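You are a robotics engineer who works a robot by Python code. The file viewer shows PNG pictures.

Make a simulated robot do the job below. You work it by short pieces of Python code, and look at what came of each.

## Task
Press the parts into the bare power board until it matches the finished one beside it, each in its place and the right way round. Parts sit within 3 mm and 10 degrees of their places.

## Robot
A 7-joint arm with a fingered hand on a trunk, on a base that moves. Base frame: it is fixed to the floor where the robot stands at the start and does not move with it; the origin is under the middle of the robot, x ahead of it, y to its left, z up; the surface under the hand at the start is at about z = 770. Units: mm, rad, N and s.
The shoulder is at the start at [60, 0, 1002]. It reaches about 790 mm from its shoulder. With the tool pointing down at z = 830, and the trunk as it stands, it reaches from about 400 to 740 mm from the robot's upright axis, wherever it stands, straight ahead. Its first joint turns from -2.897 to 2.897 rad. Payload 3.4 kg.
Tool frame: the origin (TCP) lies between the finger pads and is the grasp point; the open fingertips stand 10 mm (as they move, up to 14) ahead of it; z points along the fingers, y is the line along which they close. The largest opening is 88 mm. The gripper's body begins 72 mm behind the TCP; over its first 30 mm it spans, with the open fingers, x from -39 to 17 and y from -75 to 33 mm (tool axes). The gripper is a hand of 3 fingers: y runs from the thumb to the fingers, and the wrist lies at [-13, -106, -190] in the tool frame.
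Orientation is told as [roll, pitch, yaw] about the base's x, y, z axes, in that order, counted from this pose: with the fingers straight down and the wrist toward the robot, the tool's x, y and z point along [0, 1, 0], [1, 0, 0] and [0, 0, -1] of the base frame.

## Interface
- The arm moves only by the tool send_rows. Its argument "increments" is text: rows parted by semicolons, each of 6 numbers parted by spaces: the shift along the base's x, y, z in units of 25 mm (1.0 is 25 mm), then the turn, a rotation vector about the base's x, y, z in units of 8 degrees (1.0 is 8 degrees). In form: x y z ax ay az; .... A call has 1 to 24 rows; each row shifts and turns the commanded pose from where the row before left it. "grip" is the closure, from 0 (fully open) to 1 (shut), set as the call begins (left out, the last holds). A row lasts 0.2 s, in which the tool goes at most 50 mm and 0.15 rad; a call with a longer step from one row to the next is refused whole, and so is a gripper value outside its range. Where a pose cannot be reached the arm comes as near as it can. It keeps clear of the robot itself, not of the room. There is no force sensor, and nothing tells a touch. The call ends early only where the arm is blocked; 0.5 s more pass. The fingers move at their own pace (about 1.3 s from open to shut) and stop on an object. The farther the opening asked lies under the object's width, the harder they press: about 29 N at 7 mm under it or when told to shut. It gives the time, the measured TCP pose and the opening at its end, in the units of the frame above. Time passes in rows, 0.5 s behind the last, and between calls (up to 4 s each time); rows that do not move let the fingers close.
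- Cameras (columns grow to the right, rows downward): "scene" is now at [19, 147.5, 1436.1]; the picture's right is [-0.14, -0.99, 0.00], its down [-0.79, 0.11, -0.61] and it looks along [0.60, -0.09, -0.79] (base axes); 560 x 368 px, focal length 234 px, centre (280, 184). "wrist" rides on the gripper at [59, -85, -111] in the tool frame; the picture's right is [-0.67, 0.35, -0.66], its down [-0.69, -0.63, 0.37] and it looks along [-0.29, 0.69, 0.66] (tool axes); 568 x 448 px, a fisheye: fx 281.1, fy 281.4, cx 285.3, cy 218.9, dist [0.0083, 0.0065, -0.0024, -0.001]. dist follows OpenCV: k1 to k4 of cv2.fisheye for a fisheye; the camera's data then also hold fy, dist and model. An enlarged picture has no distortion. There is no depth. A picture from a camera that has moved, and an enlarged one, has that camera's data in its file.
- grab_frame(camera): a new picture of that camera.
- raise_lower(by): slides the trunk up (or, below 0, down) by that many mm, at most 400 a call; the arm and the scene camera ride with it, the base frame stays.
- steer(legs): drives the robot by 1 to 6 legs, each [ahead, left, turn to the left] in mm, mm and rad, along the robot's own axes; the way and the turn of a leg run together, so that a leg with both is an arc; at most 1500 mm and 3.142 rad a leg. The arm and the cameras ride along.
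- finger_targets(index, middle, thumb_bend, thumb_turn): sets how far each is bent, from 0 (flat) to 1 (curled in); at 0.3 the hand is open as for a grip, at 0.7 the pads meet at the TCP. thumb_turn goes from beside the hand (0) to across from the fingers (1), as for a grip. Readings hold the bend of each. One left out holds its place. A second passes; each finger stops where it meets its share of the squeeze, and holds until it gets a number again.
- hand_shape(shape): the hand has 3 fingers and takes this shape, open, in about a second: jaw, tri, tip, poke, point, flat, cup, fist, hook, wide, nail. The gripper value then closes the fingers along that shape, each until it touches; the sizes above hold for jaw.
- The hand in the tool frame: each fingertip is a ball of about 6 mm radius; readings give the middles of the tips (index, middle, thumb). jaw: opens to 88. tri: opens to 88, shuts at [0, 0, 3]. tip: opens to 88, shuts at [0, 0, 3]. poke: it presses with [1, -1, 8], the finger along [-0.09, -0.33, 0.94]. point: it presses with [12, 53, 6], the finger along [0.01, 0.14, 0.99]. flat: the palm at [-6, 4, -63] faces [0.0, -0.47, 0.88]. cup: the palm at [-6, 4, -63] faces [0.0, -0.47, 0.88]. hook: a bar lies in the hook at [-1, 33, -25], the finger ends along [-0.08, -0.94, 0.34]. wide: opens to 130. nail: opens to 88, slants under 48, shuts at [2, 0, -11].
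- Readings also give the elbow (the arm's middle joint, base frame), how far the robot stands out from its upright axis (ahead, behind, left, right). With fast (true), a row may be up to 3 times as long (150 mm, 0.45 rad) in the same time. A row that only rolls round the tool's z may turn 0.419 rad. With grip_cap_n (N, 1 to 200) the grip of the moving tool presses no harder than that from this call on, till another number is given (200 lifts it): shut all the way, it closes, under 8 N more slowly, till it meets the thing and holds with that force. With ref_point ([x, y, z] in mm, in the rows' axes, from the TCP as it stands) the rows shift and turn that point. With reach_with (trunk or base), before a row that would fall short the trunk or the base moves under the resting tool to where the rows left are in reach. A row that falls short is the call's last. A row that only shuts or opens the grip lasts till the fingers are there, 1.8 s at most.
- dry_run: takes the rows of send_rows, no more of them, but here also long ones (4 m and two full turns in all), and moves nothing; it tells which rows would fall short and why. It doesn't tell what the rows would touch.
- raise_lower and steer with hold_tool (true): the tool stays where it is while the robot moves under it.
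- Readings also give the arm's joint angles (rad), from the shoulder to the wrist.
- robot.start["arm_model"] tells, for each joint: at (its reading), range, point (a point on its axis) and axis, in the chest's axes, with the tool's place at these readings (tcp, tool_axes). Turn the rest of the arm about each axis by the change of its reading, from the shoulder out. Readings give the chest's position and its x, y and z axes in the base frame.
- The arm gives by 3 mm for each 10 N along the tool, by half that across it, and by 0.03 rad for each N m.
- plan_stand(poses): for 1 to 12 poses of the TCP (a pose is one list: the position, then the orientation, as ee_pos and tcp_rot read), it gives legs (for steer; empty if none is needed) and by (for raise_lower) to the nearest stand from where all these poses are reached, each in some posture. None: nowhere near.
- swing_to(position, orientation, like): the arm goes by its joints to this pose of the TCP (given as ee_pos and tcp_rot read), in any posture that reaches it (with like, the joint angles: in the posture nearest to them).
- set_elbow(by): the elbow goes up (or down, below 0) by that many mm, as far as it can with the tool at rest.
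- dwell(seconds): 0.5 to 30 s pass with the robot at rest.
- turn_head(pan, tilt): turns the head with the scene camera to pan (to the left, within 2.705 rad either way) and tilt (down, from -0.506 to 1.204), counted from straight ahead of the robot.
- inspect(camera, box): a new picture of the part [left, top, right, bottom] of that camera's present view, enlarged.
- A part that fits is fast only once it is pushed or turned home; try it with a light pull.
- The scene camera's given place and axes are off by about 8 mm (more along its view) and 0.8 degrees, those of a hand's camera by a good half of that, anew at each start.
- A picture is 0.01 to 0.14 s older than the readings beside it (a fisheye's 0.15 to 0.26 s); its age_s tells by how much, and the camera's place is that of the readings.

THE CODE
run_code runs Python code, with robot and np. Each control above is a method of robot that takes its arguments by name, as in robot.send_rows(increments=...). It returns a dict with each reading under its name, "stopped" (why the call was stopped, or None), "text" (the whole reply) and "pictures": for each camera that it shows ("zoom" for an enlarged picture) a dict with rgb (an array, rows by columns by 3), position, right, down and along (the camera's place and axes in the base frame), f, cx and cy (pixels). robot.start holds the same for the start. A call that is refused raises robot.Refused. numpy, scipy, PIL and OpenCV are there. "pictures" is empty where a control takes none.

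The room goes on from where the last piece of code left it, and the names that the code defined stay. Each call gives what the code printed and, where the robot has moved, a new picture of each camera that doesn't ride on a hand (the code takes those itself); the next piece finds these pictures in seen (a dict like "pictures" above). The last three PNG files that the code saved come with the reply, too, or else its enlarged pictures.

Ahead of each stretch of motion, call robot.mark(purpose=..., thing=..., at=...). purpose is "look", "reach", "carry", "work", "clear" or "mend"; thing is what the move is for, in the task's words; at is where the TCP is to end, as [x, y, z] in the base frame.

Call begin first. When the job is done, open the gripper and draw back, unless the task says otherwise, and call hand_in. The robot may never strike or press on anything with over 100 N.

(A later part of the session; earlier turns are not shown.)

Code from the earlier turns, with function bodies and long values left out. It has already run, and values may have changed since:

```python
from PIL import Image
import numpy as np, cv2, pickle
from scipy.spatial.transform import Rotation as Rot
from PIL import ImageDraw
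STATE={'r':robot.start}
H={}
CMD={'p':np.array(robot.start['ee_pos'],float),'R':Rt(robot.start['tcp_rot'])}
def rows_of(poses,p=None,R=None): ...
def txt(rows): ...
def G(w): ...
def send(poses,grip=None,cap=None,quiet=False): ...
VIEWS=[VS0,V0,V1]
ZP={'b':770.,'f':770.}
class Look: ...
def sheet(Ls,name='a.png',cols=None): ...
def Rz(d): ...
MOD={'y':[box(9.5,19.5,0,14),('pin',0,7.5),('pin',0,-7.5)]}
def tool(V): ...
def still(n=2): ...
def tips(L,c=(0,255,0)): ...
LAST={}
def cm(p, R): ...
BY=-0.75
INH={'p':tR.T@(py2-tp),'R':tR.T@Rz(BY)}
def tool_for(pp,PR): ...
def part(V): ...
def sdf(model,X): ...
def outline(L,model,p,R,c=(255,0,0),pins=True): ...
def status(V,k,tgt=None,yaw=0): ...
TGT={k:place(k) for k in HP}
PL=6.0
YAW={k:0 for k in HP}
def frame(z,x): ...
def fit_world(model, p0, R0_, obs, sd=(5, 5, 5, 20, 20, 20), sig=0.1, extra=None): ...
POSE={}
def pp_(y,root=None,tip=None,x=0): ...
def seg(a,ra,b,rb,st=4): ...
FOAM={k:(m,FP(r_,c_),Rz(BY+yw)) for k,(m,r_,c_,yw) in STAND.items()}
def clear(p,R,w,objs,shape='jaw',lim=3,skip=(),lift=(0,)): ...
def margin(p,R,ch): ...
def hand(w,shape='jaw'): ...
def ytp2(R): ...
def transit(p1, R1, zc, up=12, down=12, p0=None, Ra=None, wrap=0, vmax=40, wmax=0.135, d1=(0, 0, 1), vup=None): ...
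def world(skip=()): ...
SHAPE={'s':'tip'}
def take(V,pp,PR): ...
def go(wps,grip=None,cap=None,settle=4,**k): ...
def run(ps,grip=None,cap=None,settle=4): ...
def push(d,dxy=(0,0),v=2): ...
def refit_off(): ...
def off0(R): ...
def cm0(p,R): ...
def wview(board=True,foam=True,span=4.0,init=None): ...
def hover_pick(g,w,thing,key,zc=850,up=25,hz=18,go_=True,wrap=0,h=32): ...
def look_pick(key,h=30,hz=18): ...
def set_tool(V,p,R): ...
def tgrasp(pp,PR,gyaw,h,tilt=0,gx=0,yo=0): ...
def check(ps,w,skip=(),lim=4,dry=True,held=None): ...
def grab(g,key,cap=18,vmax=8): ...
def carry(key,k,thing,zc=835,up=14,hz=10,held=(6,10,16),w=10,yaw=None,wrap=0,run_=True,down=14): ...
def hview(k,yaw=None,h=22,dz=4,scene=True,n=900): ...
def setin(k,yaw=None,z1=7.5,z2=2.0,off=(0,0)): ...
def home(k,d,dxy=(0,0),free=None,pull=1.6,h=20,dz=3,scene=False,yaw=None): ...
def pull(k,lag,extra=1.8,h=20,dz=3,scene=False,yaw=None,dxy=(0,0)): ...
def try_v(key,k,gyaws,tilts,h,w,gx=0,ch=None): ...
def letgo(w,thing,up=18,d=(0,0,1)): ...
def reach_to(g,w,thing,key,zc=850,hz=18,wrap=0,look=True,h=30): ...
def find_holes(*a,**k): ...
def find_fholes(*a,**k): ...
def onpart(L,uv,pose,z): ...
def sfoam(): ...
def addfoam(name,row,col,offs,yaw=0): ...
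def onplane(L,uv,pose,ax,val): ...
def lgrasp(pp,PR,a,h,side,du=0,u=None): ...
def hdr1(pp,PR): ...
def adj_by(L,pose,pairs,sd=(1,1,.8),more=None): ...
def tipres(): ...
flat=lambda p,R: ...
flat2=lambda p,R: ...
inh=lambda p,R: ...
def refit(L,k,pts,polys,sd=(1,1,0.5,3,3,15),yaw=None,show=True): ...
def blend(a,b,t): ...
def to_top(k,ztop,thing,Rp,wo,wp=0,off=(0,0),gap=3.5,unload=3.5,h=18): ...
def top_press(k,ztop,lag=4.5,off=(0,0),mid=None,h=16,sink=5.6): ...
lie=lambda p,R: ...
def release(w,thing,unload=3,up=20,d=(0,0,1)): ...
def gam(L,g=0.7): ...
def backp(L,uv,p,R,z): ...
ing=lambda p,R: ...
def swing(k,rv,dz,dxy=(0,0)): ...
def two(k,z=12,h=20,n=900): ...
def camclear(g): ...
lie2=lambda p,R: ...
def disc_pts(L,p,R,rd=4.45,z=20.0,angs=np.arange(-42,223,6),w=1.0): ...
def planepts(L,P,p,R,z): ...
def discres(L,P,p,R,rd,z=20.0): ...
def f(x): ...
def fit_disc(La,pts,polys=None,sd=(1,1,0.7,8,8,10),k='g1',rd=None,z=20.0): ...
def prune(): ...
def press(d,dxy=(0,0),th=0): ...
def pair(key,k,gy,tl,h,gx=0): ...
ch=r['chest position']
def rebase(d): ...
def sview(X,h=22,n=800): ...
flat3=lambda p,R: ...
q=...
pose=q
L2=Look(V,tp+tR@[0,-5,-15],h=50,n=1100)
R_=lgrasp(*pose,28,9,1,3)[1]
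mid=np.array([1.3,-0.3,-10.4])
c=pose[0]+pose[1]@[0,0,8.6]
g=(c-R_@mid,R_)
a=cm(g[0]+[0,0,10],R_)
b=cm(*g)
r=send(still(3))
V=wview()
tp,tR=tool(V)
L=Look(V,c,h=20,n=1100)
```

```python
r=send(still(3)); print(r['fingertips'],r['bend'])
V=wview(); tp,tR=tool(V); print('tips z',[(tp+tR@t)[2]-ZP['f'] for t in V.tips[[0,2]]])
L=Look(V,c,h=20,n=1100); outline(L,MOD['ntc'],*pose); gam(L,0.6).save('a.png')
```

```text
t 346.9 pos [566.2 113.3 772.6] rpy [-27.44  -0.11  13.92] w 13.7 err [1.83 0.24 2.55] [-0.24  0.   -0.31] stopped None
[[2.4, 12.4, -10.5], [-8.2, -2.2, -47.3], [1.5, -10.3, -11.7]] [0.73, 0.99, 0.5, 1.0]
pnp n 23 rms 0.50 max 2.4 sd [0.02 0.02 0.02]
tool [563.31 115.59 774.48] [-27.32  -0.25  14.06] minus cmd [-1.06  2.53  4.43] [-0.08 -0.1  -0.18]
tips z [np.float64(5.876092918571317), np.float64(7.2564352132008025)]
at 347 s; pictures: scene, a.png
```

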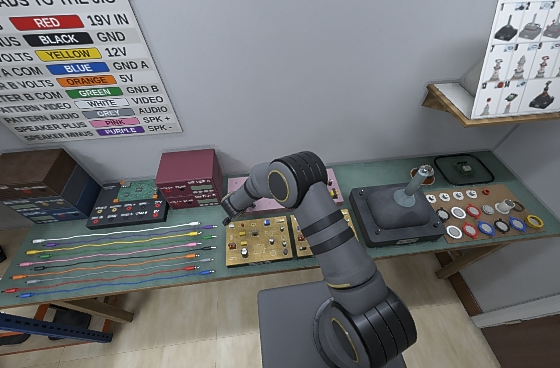

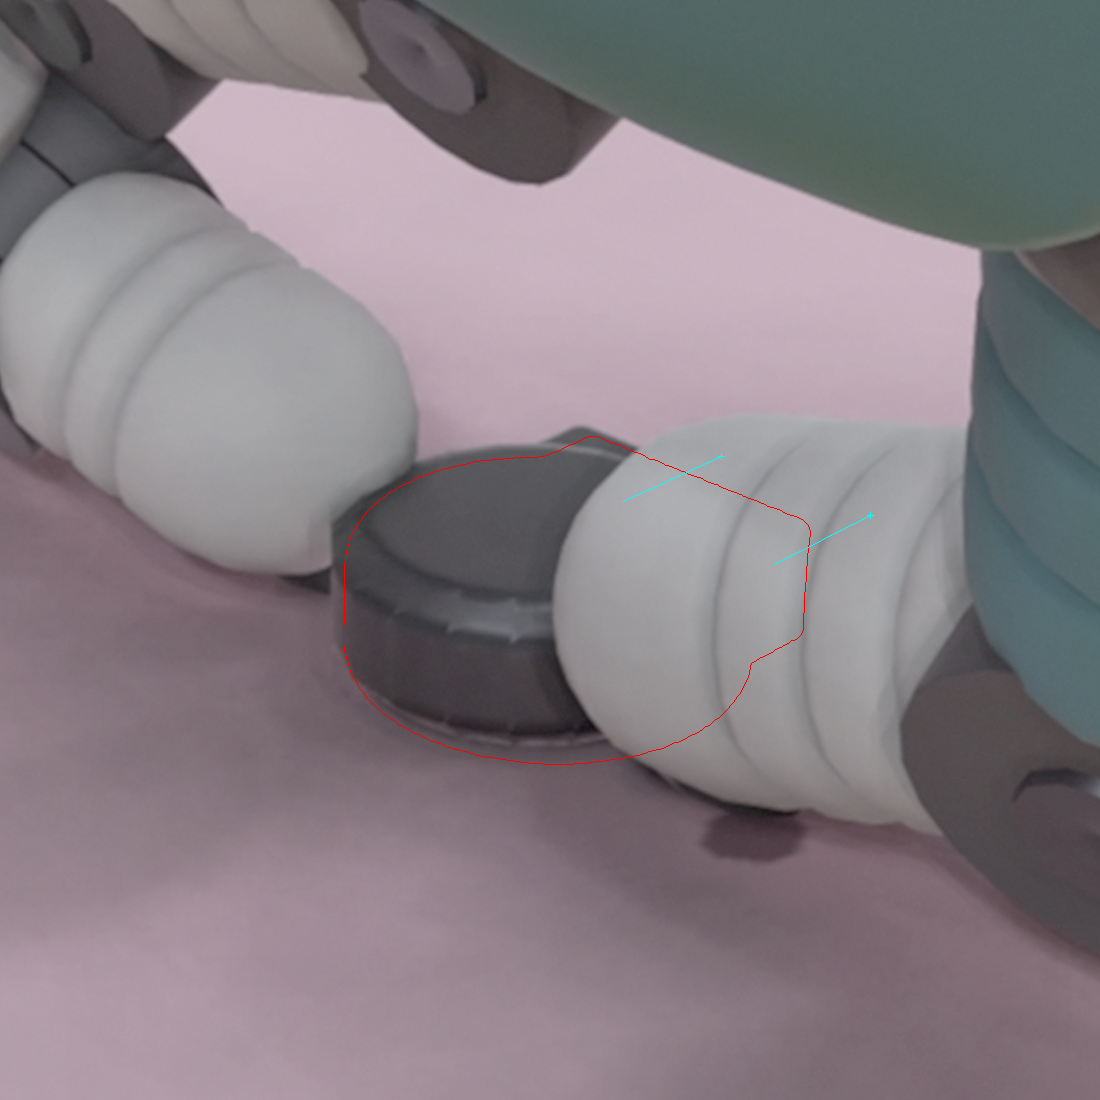

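```python
robot.mark(purpose='carry',thing='black disc thermistor',at=list(TGT['ntc']+[0,0,9]))
r=go([(CMD['p']+[0,0,16],CMD['R'])],vmax=6); print(r['fingertips'])
V=wview(); tp,tR=tool(V)
L=Look(V,tp+tR@[1.5,0,-8],h=20,n=1100); gam(L,0.6).save('a.png')
```

```text
t 348.8 pos [565.7 114.2 786.6] rpy [-27.44  -0.11  13.92] w 12.4 err [1.33 1.14 0.55] [-0.24  0.   -0.31] stopped None
[[2.4, 12.4, -10.5], [-8.1, -3.2, -44.9], [1.5, -10.3, -11.7]]
pnp n 27 rms 0.51 max 2.4 sd [0.03 0.02 0.02]
tool [563.68 115.31 789.14] [-27.35  -0.19  14.05] minus cmd [-0.69  2.25  3.09] [-0.13 -0.05 -0.18]
at 349 s; pictures: scene, a.png
```

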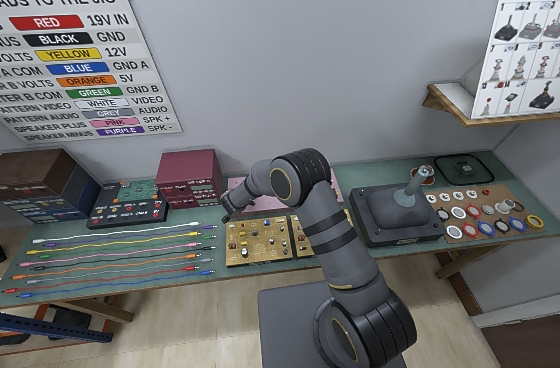

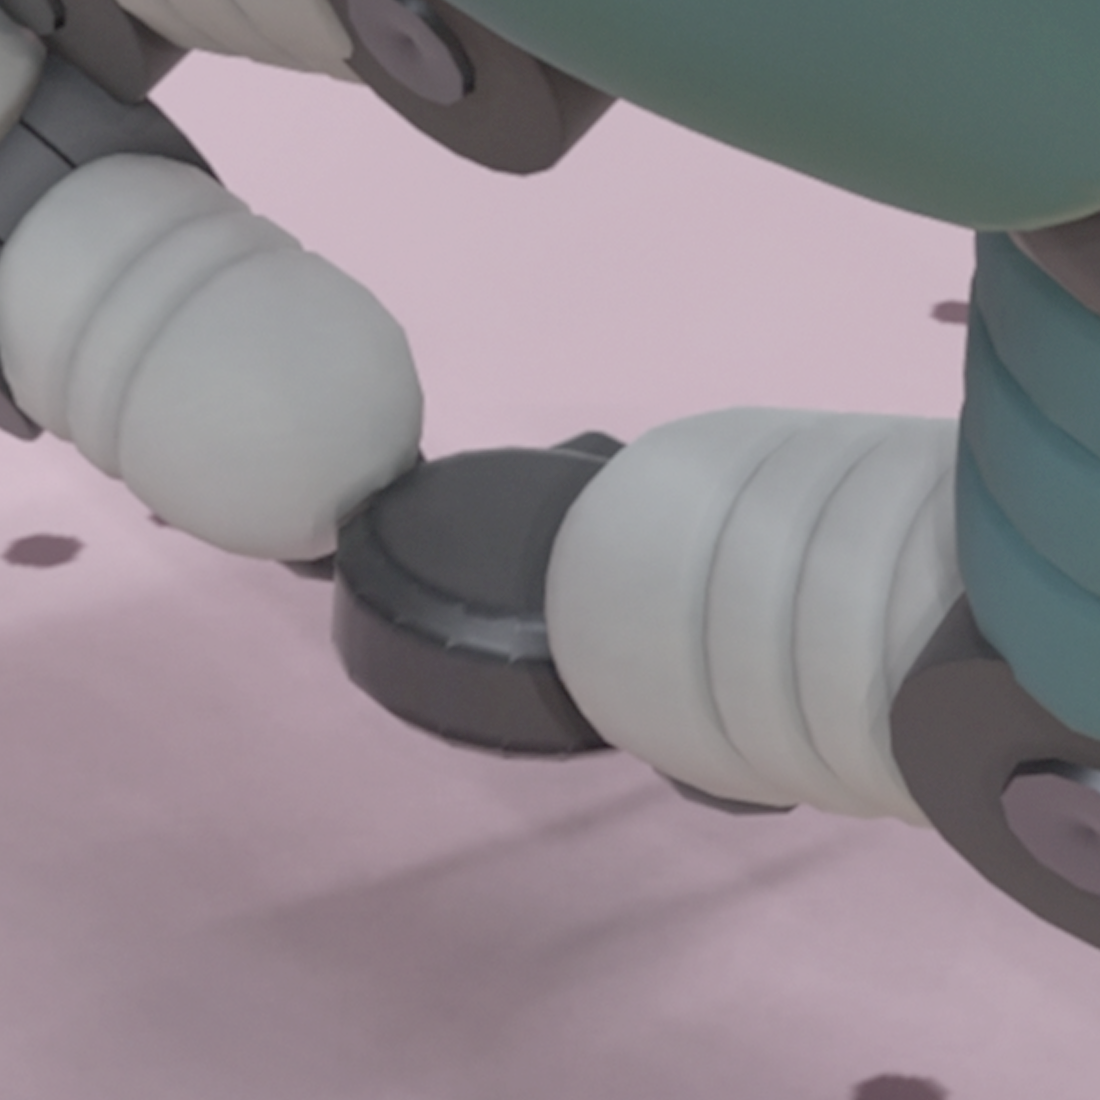

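```python
Vo=VIEWS[-4]; print(tool(Vo)[0]); Lo=Look(Vo,pose[0]+pose[1]@[0,0,5],h=12,n=900,shoot=False); Lo.im=gam(Lo,0.55); Lo.d=ImageDraw.Draw(Lo.im)
Ln=Look(V,tp+tR@[1.5,0,-6.5],h=12,n=900); Ln.im=gam(Ln,0.55)
sheet([Lo,Ln]); Lo.reset(); Ln.reset()
```

```text
[563.62 115.51 774.9 ]
at 349 s; pictures: a.png
```

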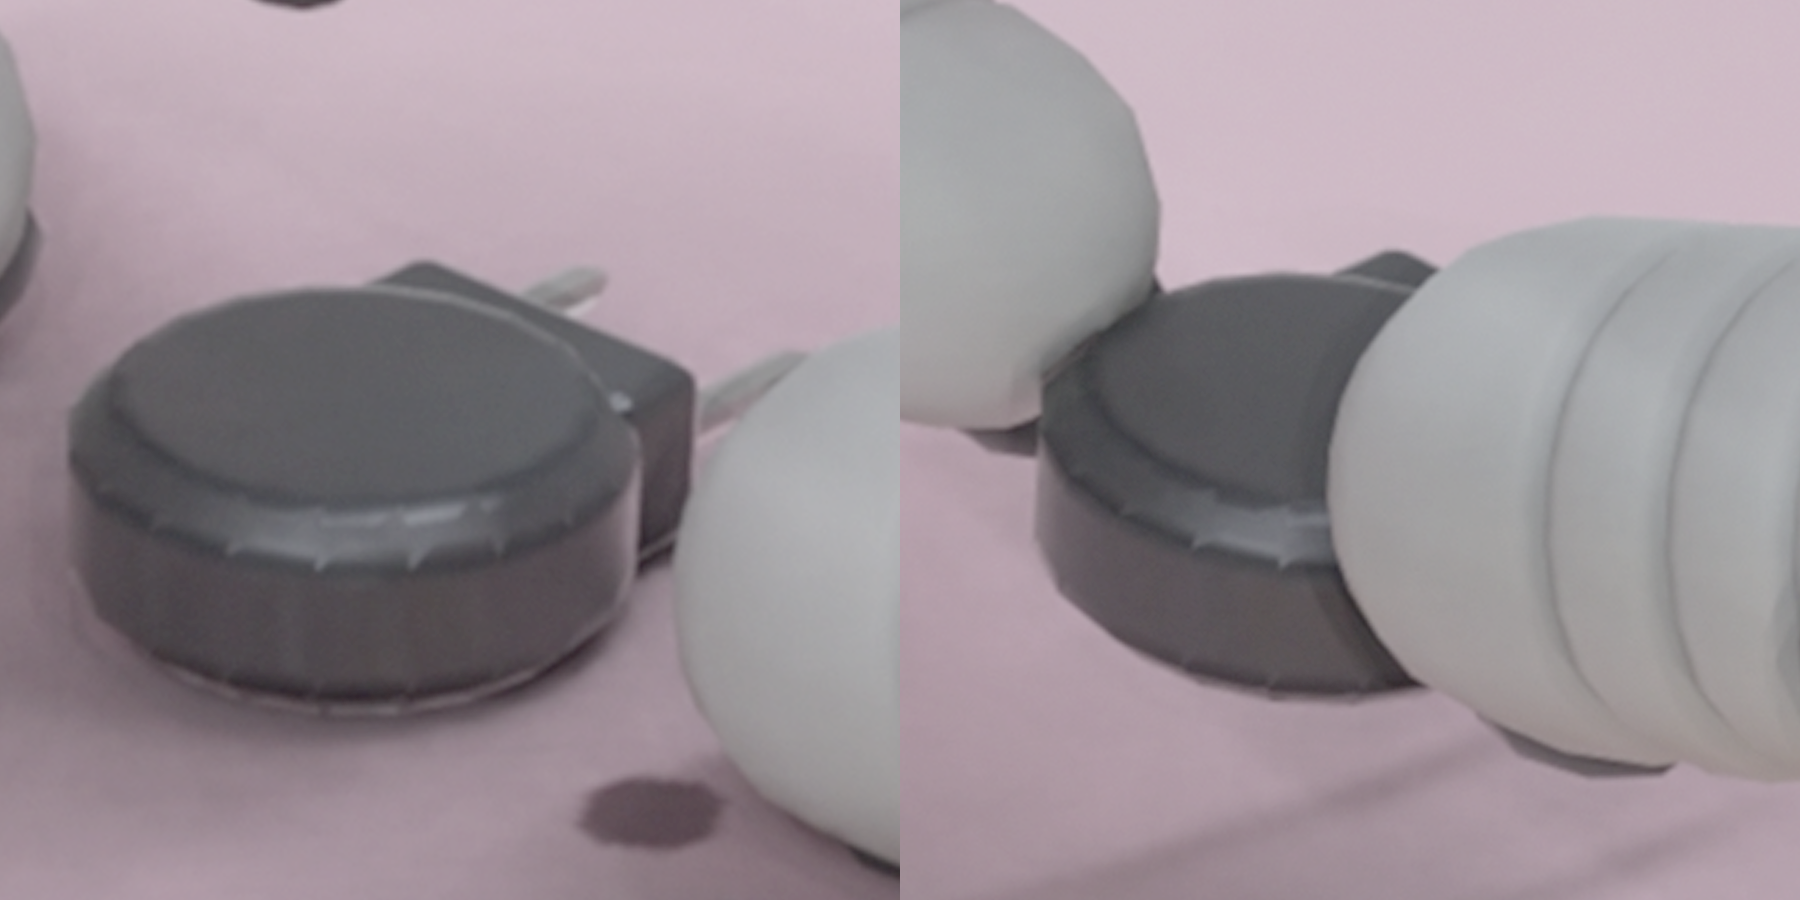

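```python
def onpart(L,uv,model,p,R):
    Rc,pc=L.V.pose(); d=Rc@L.B@np.array([(uv[0]-L.n/2)/L.f,(uv[1]-L.n/2)/L.f,1]); d/=np.linalg.norm(d); o=(pc-p)@R; d=d@R
    t=(np.array([0,0,8.])-o)@d+np.arange(-30,30,0.02); s=sdf(model,o+t[:,None]*d); i=np.argmax(s<0) if (s<0).any() else s.argmin(); return o+t[i]*d
MOD['ntc']=[('disc',7.55,6,8.5,1.3),('box',5,10,0,3.5,0,0,0.4),('pin',0,3.75),('pin',0,-3.75)]
po=fit_world(MOD['ntc'],*pose,[(Lo,pp_(3.75,tip=(605,272)),[[(70,420),(70,560)],[(120,355),(190,315),(260,292),(340,286)],[(130,640),(200,688),(300,711),(400,710),(480,694),(560,655)],[(640,450),(637,570)]])],sd=(.5,.5,.3,1,1,2),extra=flat3)
refuv=[(155,528),(230,555),(318,569),(230,678),(319,692),(408,690)]
NP=[onpart(Lo,u,MOD['ntc'],*po) for u in refuv]+[planepts(Lo,np.array([(425,261.)]),po[0],po[1][:,[1,2,0]],2.4)[0][[2,0,1]]]
print(np.array(NP))
nowuv=[(220,516),(295,548),(382,567),(283,667),(372,685),(466,690),(493,251)]
p0=po[0]+[0.8,0.2,14.3]
q=fit_world(MOD['ntc'],p0,po[1],[(Ln,list(zip(NP,nowuv)),[[(139,440),(136,530)],[(280,288),(340,277),(420,274)],[(160,590),(230,642),(300,678),(400,698),(480,696)]])],sd=(1.2,1.2,0.8,10,10,10))
take(V,*q); outline(Ln,MOD['ntc'],*q); outline(Lo,MOD['ntc'],*po); sheet([Lo,Ln])
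for t_ in V.tips: print(INH['R'].T@(t_-INH['p']))
t=tool_for(TGT['ntc'],Rz(BY)); print(t[0],ytp2(t[1]),margin(*t,ch))
```

```text
p [564.2  112.41 779.8 ] z [-0.23  0.97 -0.  ] y [ 0.97  0.23 -0.01] rms 0.95 sd [0.21 0.14 0.12 0.4  0.46 0.42]
[[ 1.73  0.02 16.04]
 [ 1.69 -2.26 15.7 ]
 [ 1.69 -4.32 14.69]
 [-1.86 -2.27 15.68]
 [-1.85 -4.37 14.64]
 [-1.79 -5.98 13.08]
 [ 2.4   4.65  0.74]]
p [564.29 112.36 793.61] z [-0.23  0.97  0.01] y [0.97 0.22 0.05] rms 0.71 sd [0.52 0.36 0.32 0.48 0.54 0.29]
in hand [-4.72 -0.11 -2.58]
[ 3.08 12.47 10.24]
[39.   -1.73 16.96]
[  5.53 -10.13   9.61]
[462.24 122.13 774.92] [91.69 -1.03 61.8 ] (np.float64(19.51780086411976), np.float64(0.13233525090501352), array([-0.05,  1.88,  0.87,  0.24, -0.03,  1.87, -1.03]))
at 349 s; pictures: a.png
```

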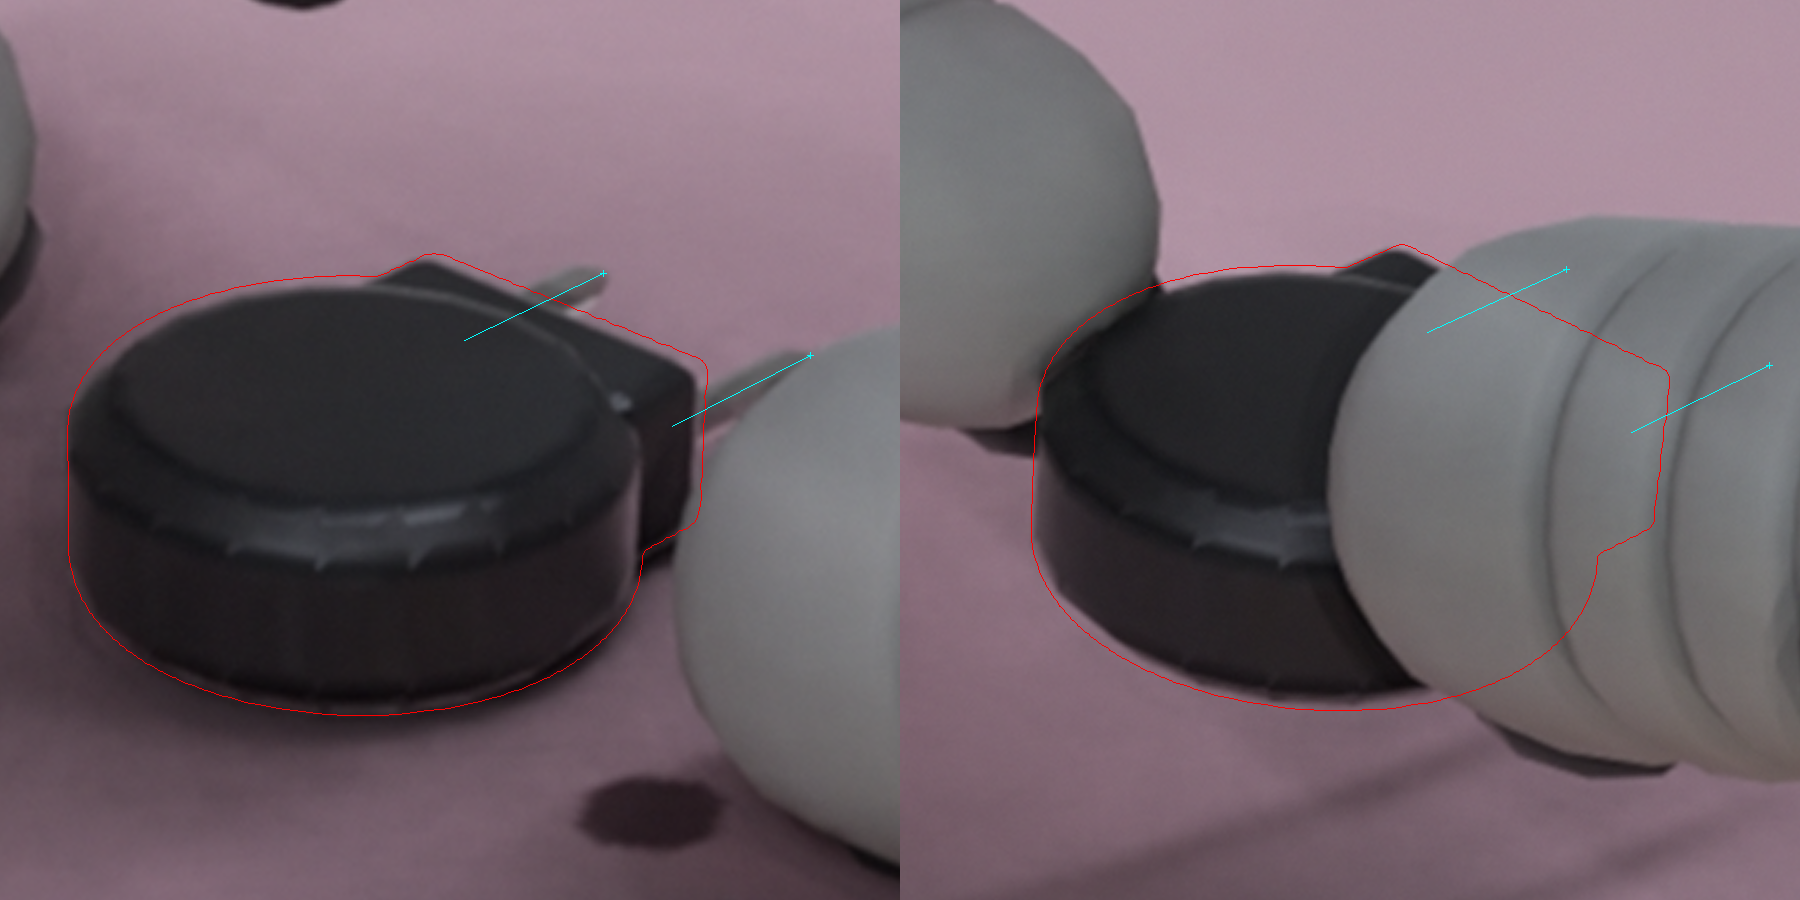

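```python
ch=np.array(STATE['r']['chest position'])
for d in [(0,0,0),(0,0,-80),(0,0,-130),(0,0,-180),(30,0,0),(45,0,0),(30,0,-80),(45,20,0),(60,0,0)]:
    print(d,[np.round(margin(*tool_for(TGT['ntc']+[0,0,6],Rot.from_euler('y',-l,degrees=True).as_matrix()@Rz(BY)),ch+d)[:2],2).tolist() for l in (0,5,10)])
_hand=hand
def hand(w,shape='jaw'):
    if shape!='nail': return _hand(w,shape)
    t=w/2+6
    S=[seg((2,t,-11),6,(3,t+13,-19),7.3,3),seg((3,t+13,-19),7.3,(6,t+24,-37),8.5),seg((6,t+24,-37),8.5,(8.5,27,-60),11)]
    S+=[seg((-12,27,-60),11,(-11,29,-28),8.5),seg((-11,29,-28),8.5,(-9,5,-29),7.5),seg((-9,5,-29),7.5,(-8,-3,-44),6)]
    S+=[seg((1.3,-t,-11.5),6.5,(1,-t-18,-17),9.5,3),seg((1,-t-18,-17),9.5,(0,-39,-50),12),seg((0,-39,-50),12,(0,-22,-68),19),seg((-3,10,-72),20,(-8,-25,-92),26,8),seg((-8,-25,-92),26,(-11,-52,-117),33,8),seg((-11,-52,-117),33,(-13,-106,-190),48,10),seg((55,-81,-109),19,(58,-88,-122),19)]
    return np.concatenate(S)
SHAPE['s']='nail'
for dz in (0,3,6): print(dz,clear(*tool_for(TGT['ntc']+[0,0,dz],Rz(BY)),12,world(['ntcL']),'nail',12))
t=tool_for(TGT['ntc'],Rz(BY)); print([(t[0]+t[1]@np.array(x)).round() for x in [(-39,-75,-102),(-39,-25,-102),(-39,0,-72),(-24,0,-72)]])
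```

```text
(0, 0, 0) [[16.51, 0.12], [5.91, 0.16], [0.0, 0.32]]
(0, 0, -80) [[0.0, 0.14], [0.0, 0.27], [0.0, 0.38]]
(0, 0, -130) [[0.0, 0.16], [0.0, 0.26], [0.0, 0.35]]
(0, 0, -180) [[0.0, 0.14], [0.0, 0.22], [0.0, 0.3]]
(30, 0, 0) [[0.0, 0.26], [0.0, 0.4], [0.0, 0.52]]
(45, 0, 0) [[0.0, 0.36], [0.0, 0.48], [0.0, 0.59]]
(30, 0, -80) [[0.0, 0.33], [0.0, 0.42], [0.0, 0.51]]
(45, 20, 0) [[0.0, 0.35], [0.0, 0.47], [0.0, 0.58]]
(60, 0, 0) [[0.0, 0.44], [0.0, 0.55], [0.0, 0.65]]
0 {'hs': 1.9, 'foam': 4.3, 'board': 0.2, 'Bfuse': 5.8, 'Brelay': 1.9}
3 {'hs': 4.7, 'foam': 7.0, 'board': 2.8, 'Bfuse': 7.3, 'Brelay': 1.9}
6 {'hs': 7.5, 'foam': 9.7, 'board': 5.5, 'Bfuse': 9.2, 'Brelay': 2.1}
[array([573.,  50., 787.]), array([571., 100., 788.]), array([544., 125., 775.]), array([537., 124., 788.])]
at 349 s; pictures: none, as the robot has not moved
```

```python
r=send(still(2),cap=9); print(r['fingertips'])
V=wview(); pp,PR=part(V); Ln=Look(V,pp+PR@[0,0,8],h=12,n=900); Ln.im=gam(Ln,0.55); Ln.d=ImageDraw.Draw(Ln.im); Ln.dot([pp+PR@x for x in NP],(255,0,0)); sheet([Ln])
```

```text
t 349.4 pos [565.7 114.2 786.5] rpy [-27.44  -0.11  13.92] w 12.3 err [1.33 1.14 0.45] [-0.24  0.   -0.31] stopped None
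[[2.4, 12.4, -10.5], [-8.1, -3.2, -44.9], [0.8, -11.1, -12.2]]
pnp n 27 rms 0.52 max 2.6 sd [0.03 0.02 0.02]
tool [563.67 115.33 789.1 ] [-27.35  -0.19  14.05] minus cmd [-0.71  2.27  3.05] [-0.13 -0.05 -0.18]
at 349 s; pictures: scene, a.png
```

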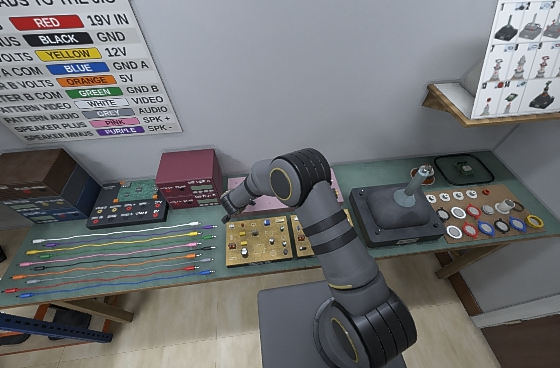

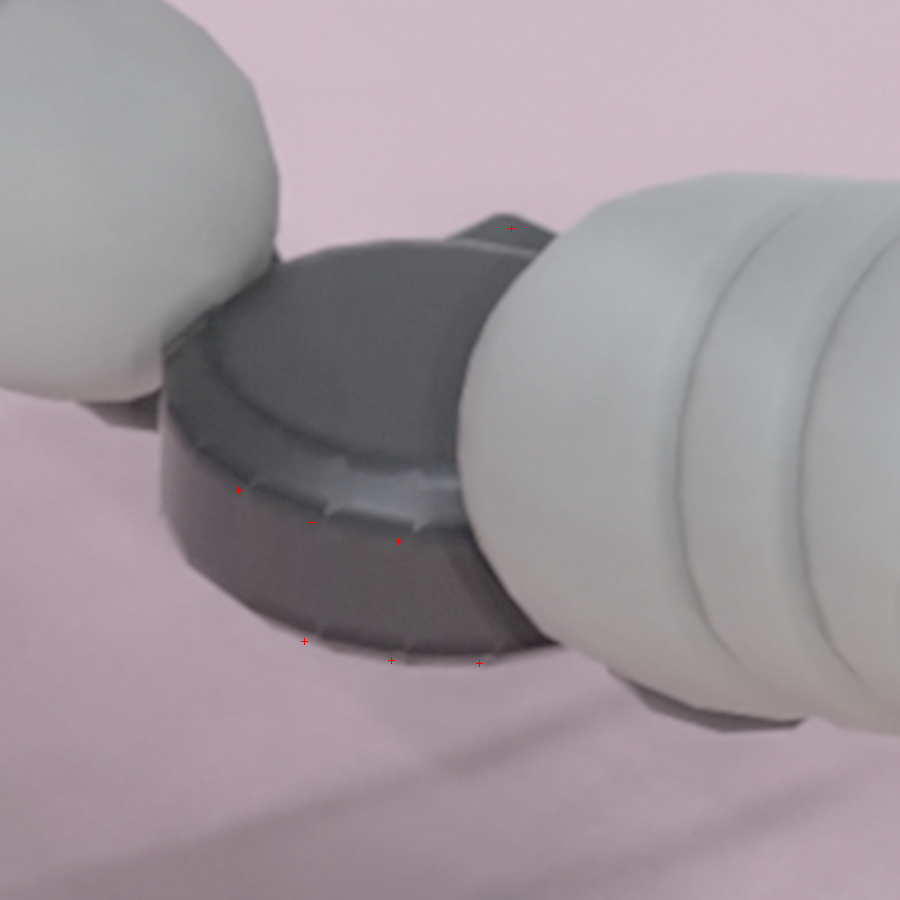

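```python
def leanpose(k,ztip,lean,off=(0,0)):
    R=Rot.from_euler('y',-lean,degrees=True).as_matrix()@Rz(BY+YAW[k]); return TGT[k]+[off[0],off[1],ztip]+R@[0,0,PL],R
t=tool_for(*leanpose('ntc',5,9)); print(t[0],ytp2(t[1]),margin(*t,ch))
for z_ in (5,0,-3,-5): print(z_,clear(*tool_for(*leanpose('ntc',z_,9)),12,world(['ntcL']),'nail',8))
ps=transit(*cm0(*t),825,up=6,down=14,vup=5,wmax=0.11); ok=check(ps,12,['ntcL'],lim=3,held=(3,8,16))
t3=cm0(*tool_for(*leanpose('ntc',-8,9))); print(robot.dry_run(increments=txt(rows_of(ps[:-1]+[t3] if len(ps)<=24 else ps[::2]+[t3])))['text'][:300])
```

```text
[460.89 122.13 785.1 ] [91.83 -0.75 52.8 ] (np.float64(0.003383108097290353), np.float64(0.3071974269001285), array([-0.02,  1.67,  0.49,  0.53,  0.29,  1.7 , -1.18]))
5 {'Brelay': 3.2}
0 {'Brelay': 0.8}
-3 {'board': 5.5, 'Bfuse': 6.7, 'Brelay': 0.2}
-5 {'board': 3.5, 'Bfuse': 5.4, 'Brelay': 0.2}
21 rows; near: {}
every row is in reach
every row is in reach
fingertips at the last pose, as now bent (base frame): [[470.0, 133.0, 780.0], [504.0, 118.0, 792.0], [472.0, 110.0, 779.0]]
at 349 s; pictures: scene
```

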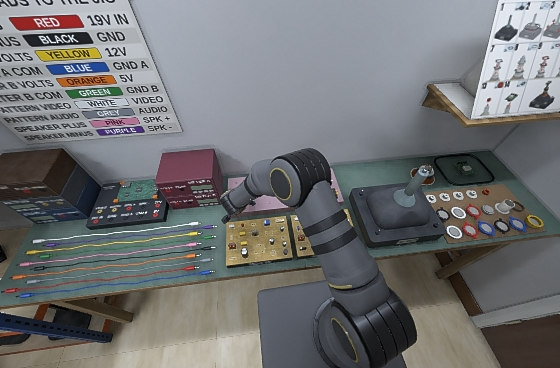

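```python
robot.mark(purpose='carry',thing='black disc thermistor',at=list(tool_for(*leanpose('ntc',-3,9))[0]))
r=run(ps); print(r['fingertips']); FOAM.pop('ntcL')
def nview(h=24):
    V=wview(); pp,PR=status(V,'ntc'); L=Look(V,pp+PR@[0,-3,5],h=h,n=1000); L.im=gam(L,0.6); L.d=ImageDraw.Draw(L.im); L.dot([pp+PR@x for x in NP],(255,0,0)); outline(L,MOD['ntc'],pp,PR); L.dot([H['ntc',0],H['ntc',1]],(0,255,0))
    LS=sview(pp+PR@[0,-3,5],h,1000); outline(LS,MOD['ntc'],pp,PR); LS.dot([H['ntc',0],H['ntc',1]],(0,255,0)); sheet([L,LS]); return L,LS
L,LS=nview()
```

```text
t 354.6 pos [462.5 121.5 784.2] rpy [52.48 -0.8  92.02] w 0.2 err [1.05 0.82 1.5 ] [ 0.06 -0.32  0.18] stopped None
[[2.6, 4.0, -11.7], [-7.4, -2.4, -49.1], [2.3, -4.2, -12.0]]
pnp n 14 rms 0.54 max 1.4 sd [0.08 0.05 0.02]
tool [460.35 122.3  785.86] [52.63 -0.71 92.03] minus cmd [-1.09  1.62  3.16] [-0.03 -0.17  0.2 ]
part-target [-1.47  0.18 11.69] tips [-0.52  0.18  5.77] rot [-0.02 -9.17  0.2 ]
pnp n 33 rms 0.22 max 0.7 sd [0.64 0.72 0.26]
at 355 s; pictures: scene, a.png
```

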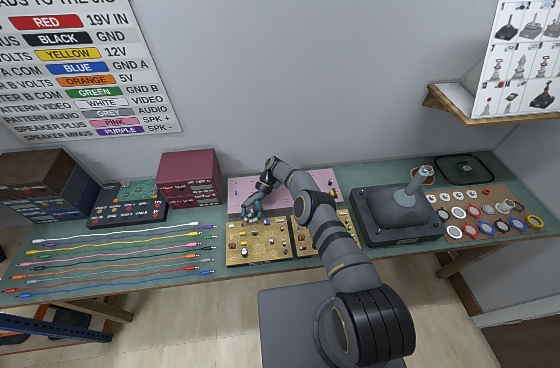

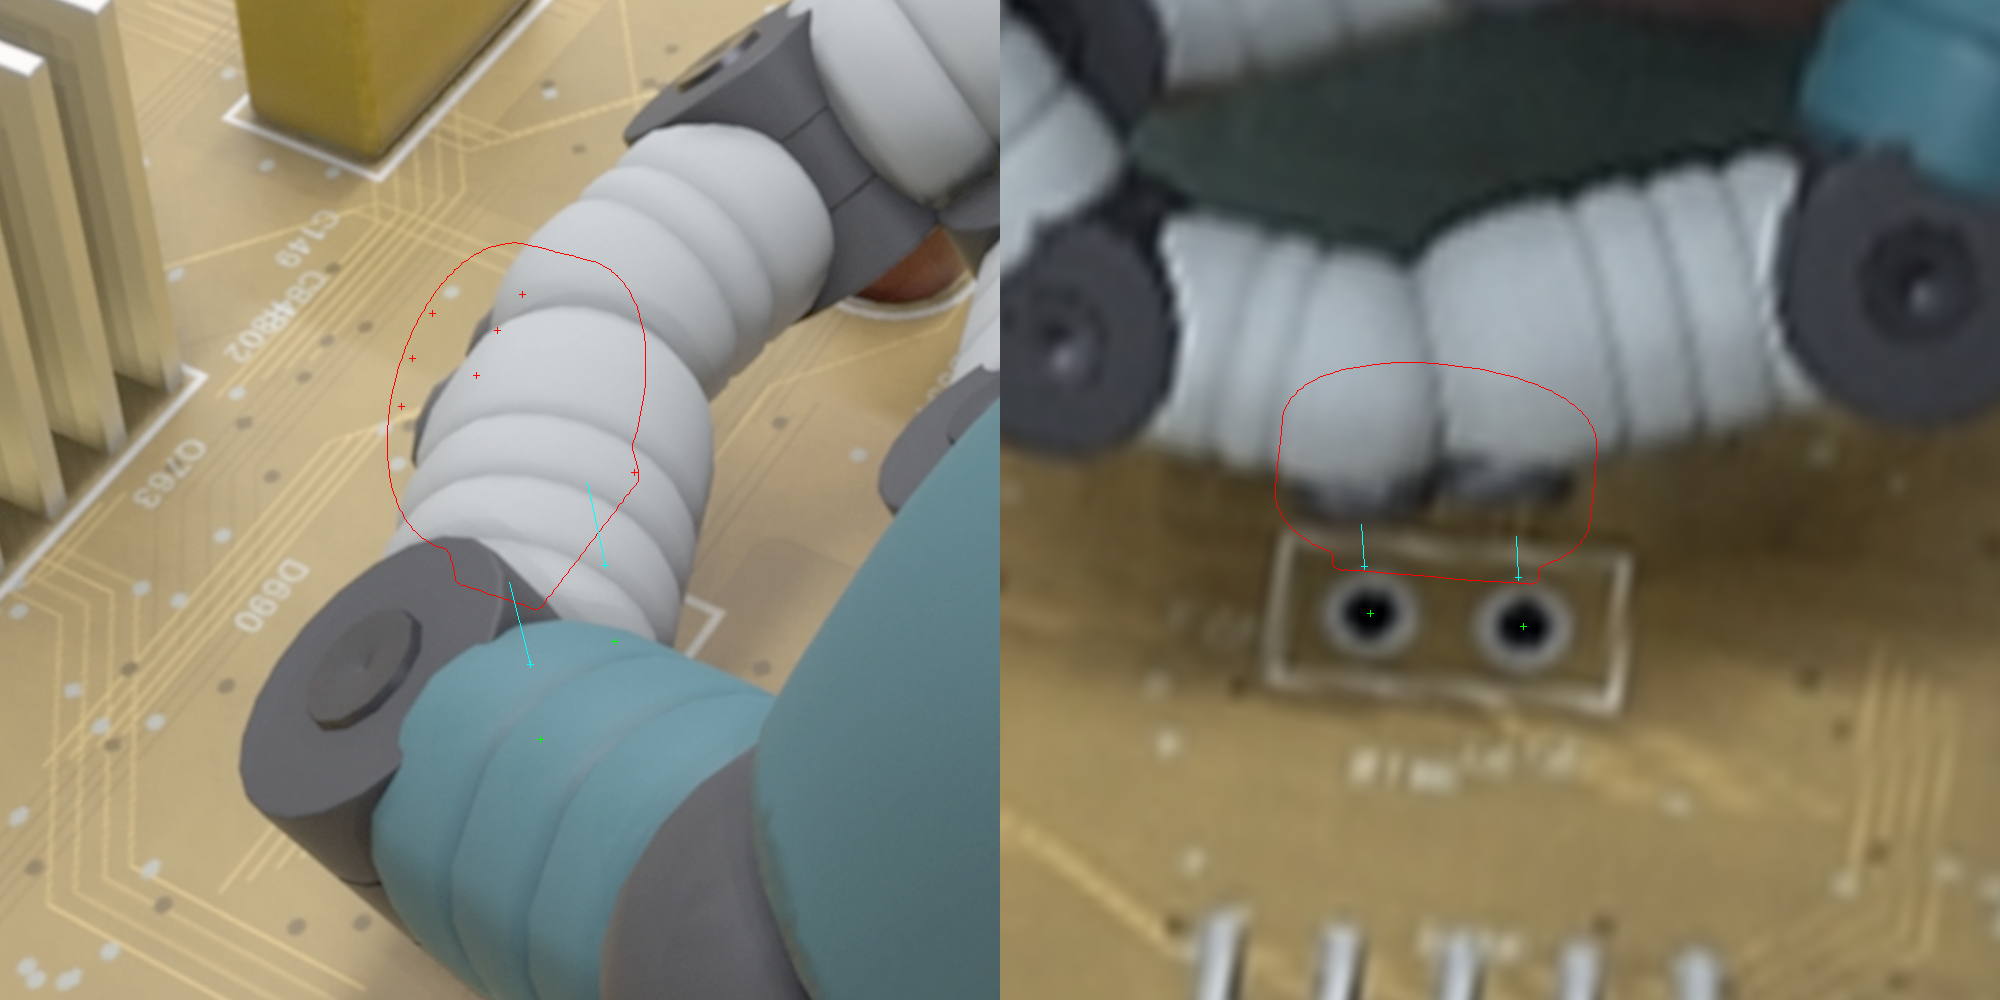

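```python
VS=LS.V
A=Look(VS,[520,120,765],h=170,n=1400); A.im.save('a.png')
r=robot.grab_frame(camera='wrist'); Image.fromarray(r['pictures']['wrist']['rgb']).resize((1420,1120),Image.LANCZOS).save('b.png')
```

```text
at 355 s; pictures: a.png, b.png
```

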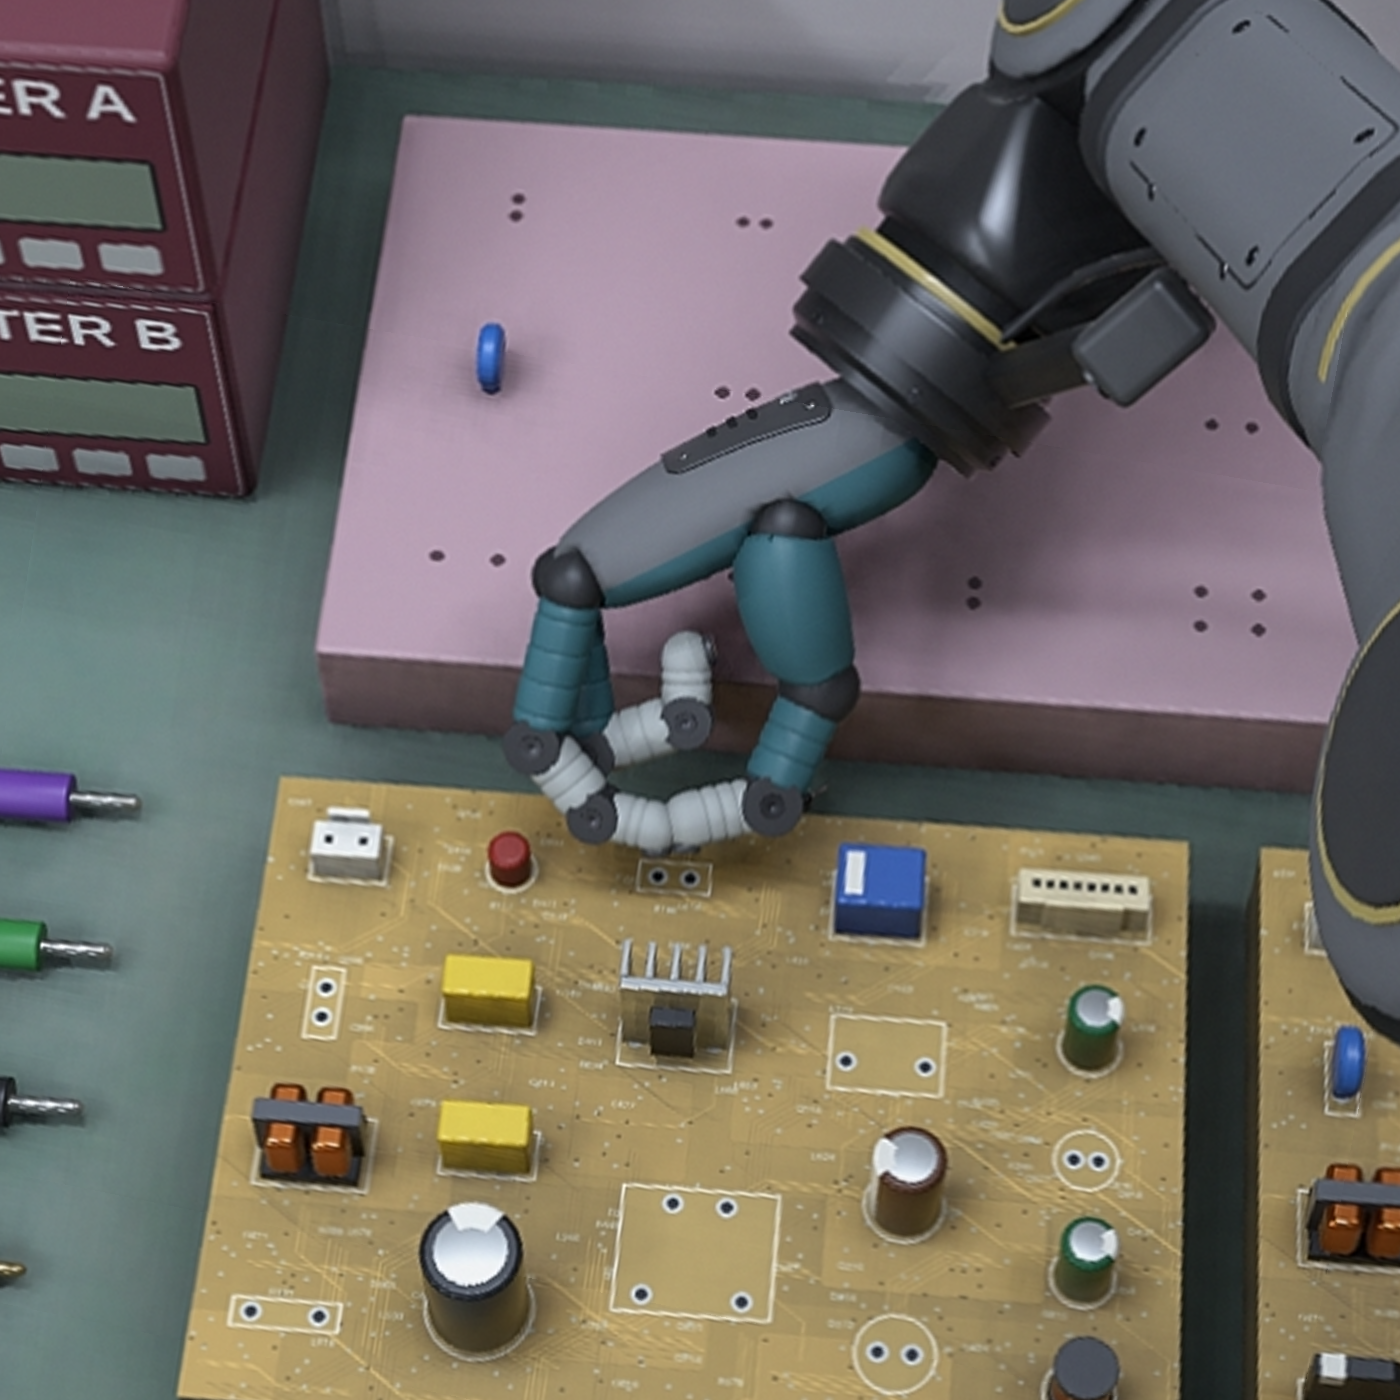

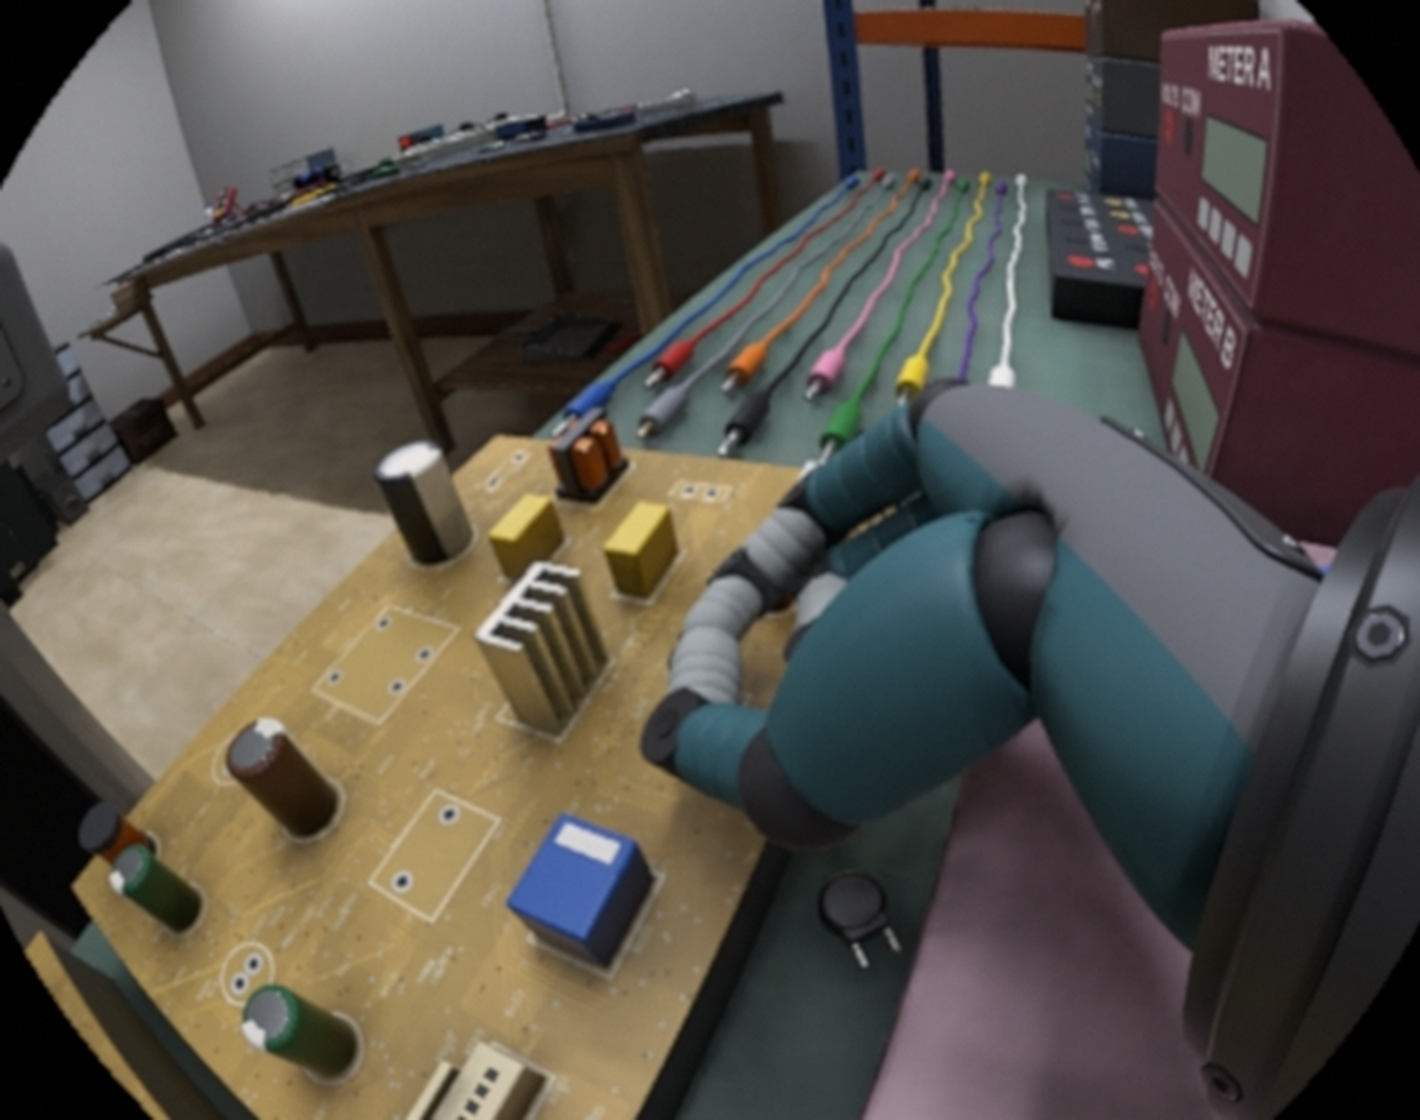

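```python
V=LAST['V']
L=Look(V,[505,90,745],h=40,n=1200); gam(L,0.55).save('a.png'); print(V.pose()[1])
```

```text
[515.45  43.74 891.54]
at 355 s; pictures: a.png
```

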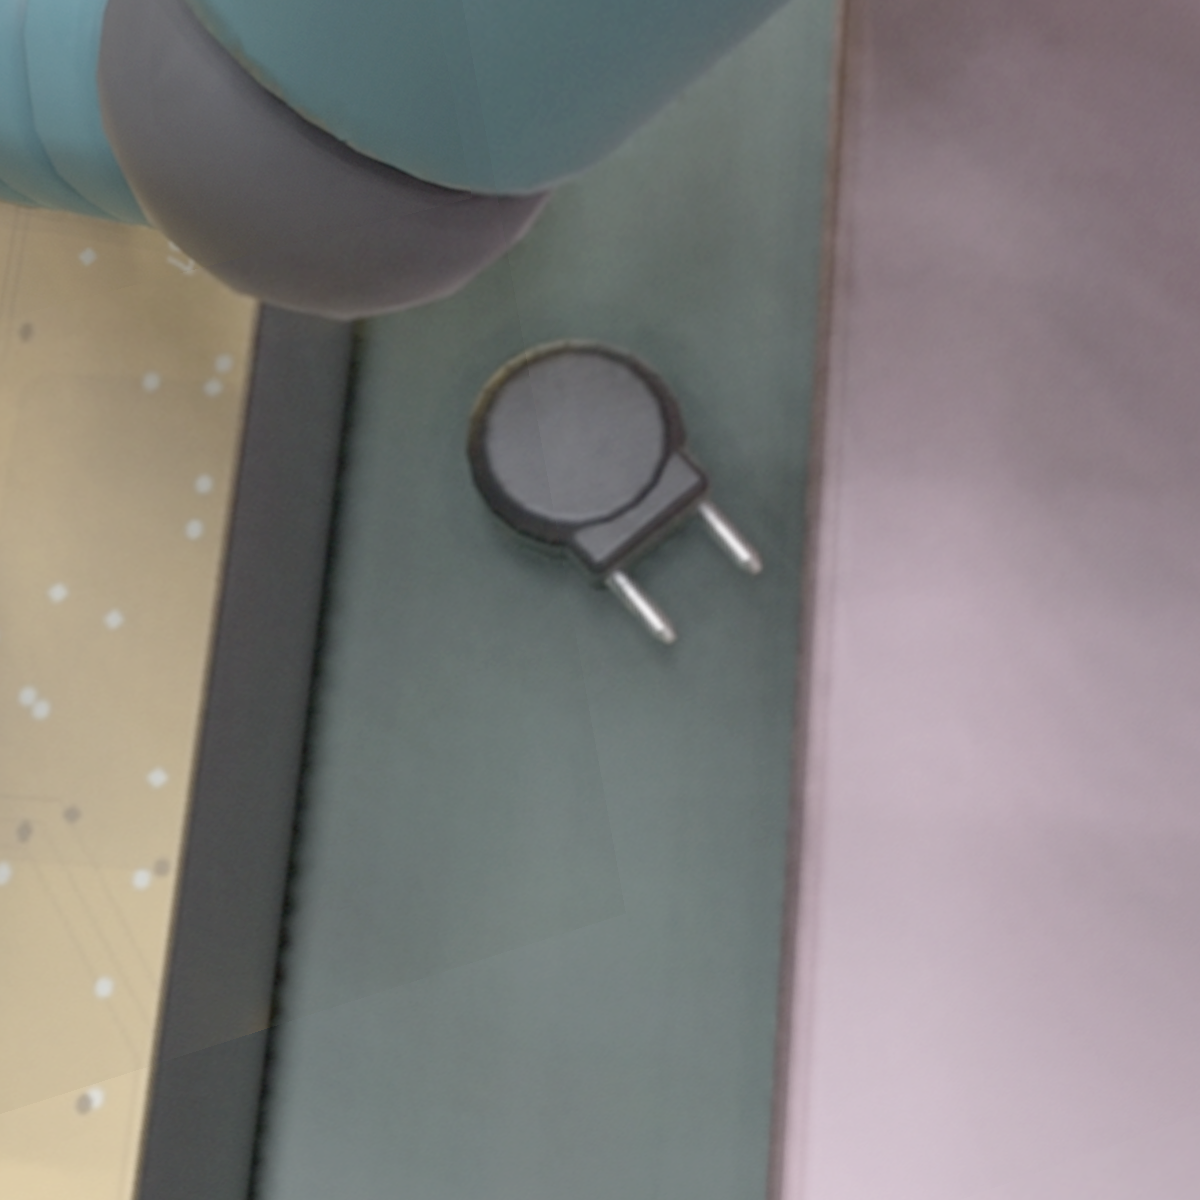

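```python
I3=np.eye(3); Z0=np.zeros(3)
for nm,uv,z in [('board edge',[(250,380),(137,1190)],772),('board foot',[(357,340),(255,1190)],742),('foam edge',[(836,20),(770,1190)],776.9),('foam foot',[(836,20),(770,1190)],742),('pins',[(757,571),(672,641)],745),('centre',[(577,434)],748)]:
    print(nm,planepts(L,np.array(uv,float),Z0,I3,z))
tips_=planepts(L,np.array([(757,571),(672,641)],float),Z0,I3,745); cen=planepts(L,np.array([(577,434.)]),Z0,I3,748)[0]
zd=cen-tips_.mean(0); zd[2]=0; R0n=frame(zd,[0,0,1]); p0=tips_.mean(0)+R0n[:,2]*6
s=1 if np.linalg.norm(p0+R0n@[0,3.75,-6]-tips_[0])<3 else -1
q=fit_world(MOD['ntc'],p0,R0n,[(L,pp_(3.75*s,tip=(757,571))+pp_(-3.75*s,tip=(672,641)),[[(468,440),(480,395),(515,357),(570,340),(630,352),(672,392)]])],sd=(2,2,2,3,3,8),extra=lambda p,R: np.r_[(p[2]-744.9)/0.5,R[2,1]/0.01,R[2,2]/0.01])
L.reset(); L.im=gam(L,0.55); L.d=ImageDraw.Draw(L.im); outline(L,MOD['ntc'],*q); sheet([L]); pose=q; print(q[0]+q[1]@[0,0,8.5], np.degrees(np.arctan2(-q[1][1,2],-q[1][0,2])))
```

```text
board edge [[486.25  93.49 772.  ]
 [485.54  48.89 772.  ]]
board foot [[486.23 109.38 742.  ]
 [485.57  50.67 742.  ]]
foam edge [[518.27 114.86 776.9 ]
 [517.45  50.66 776.9 ]]
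foam foot [[519.12 136.51 742.  ]
 [518.06  52.77 742.  ]]
pins [[515.33  92.57 745.  ]
 [509.96  87.4  745.  ]]
centre [[502.89 100.6  748.  ]]
p [508.57  94.3  744.4 ] z [-0.7   0.72 -0.01] y [ 0.72  0.7  -0.  ] rms 0.64 sd [0.09 0.19 0.45 0.55 0.55 0.59]
[502.63 100.38 744.34] -45.67308633894828
at 355 s; pictures: a.png
```

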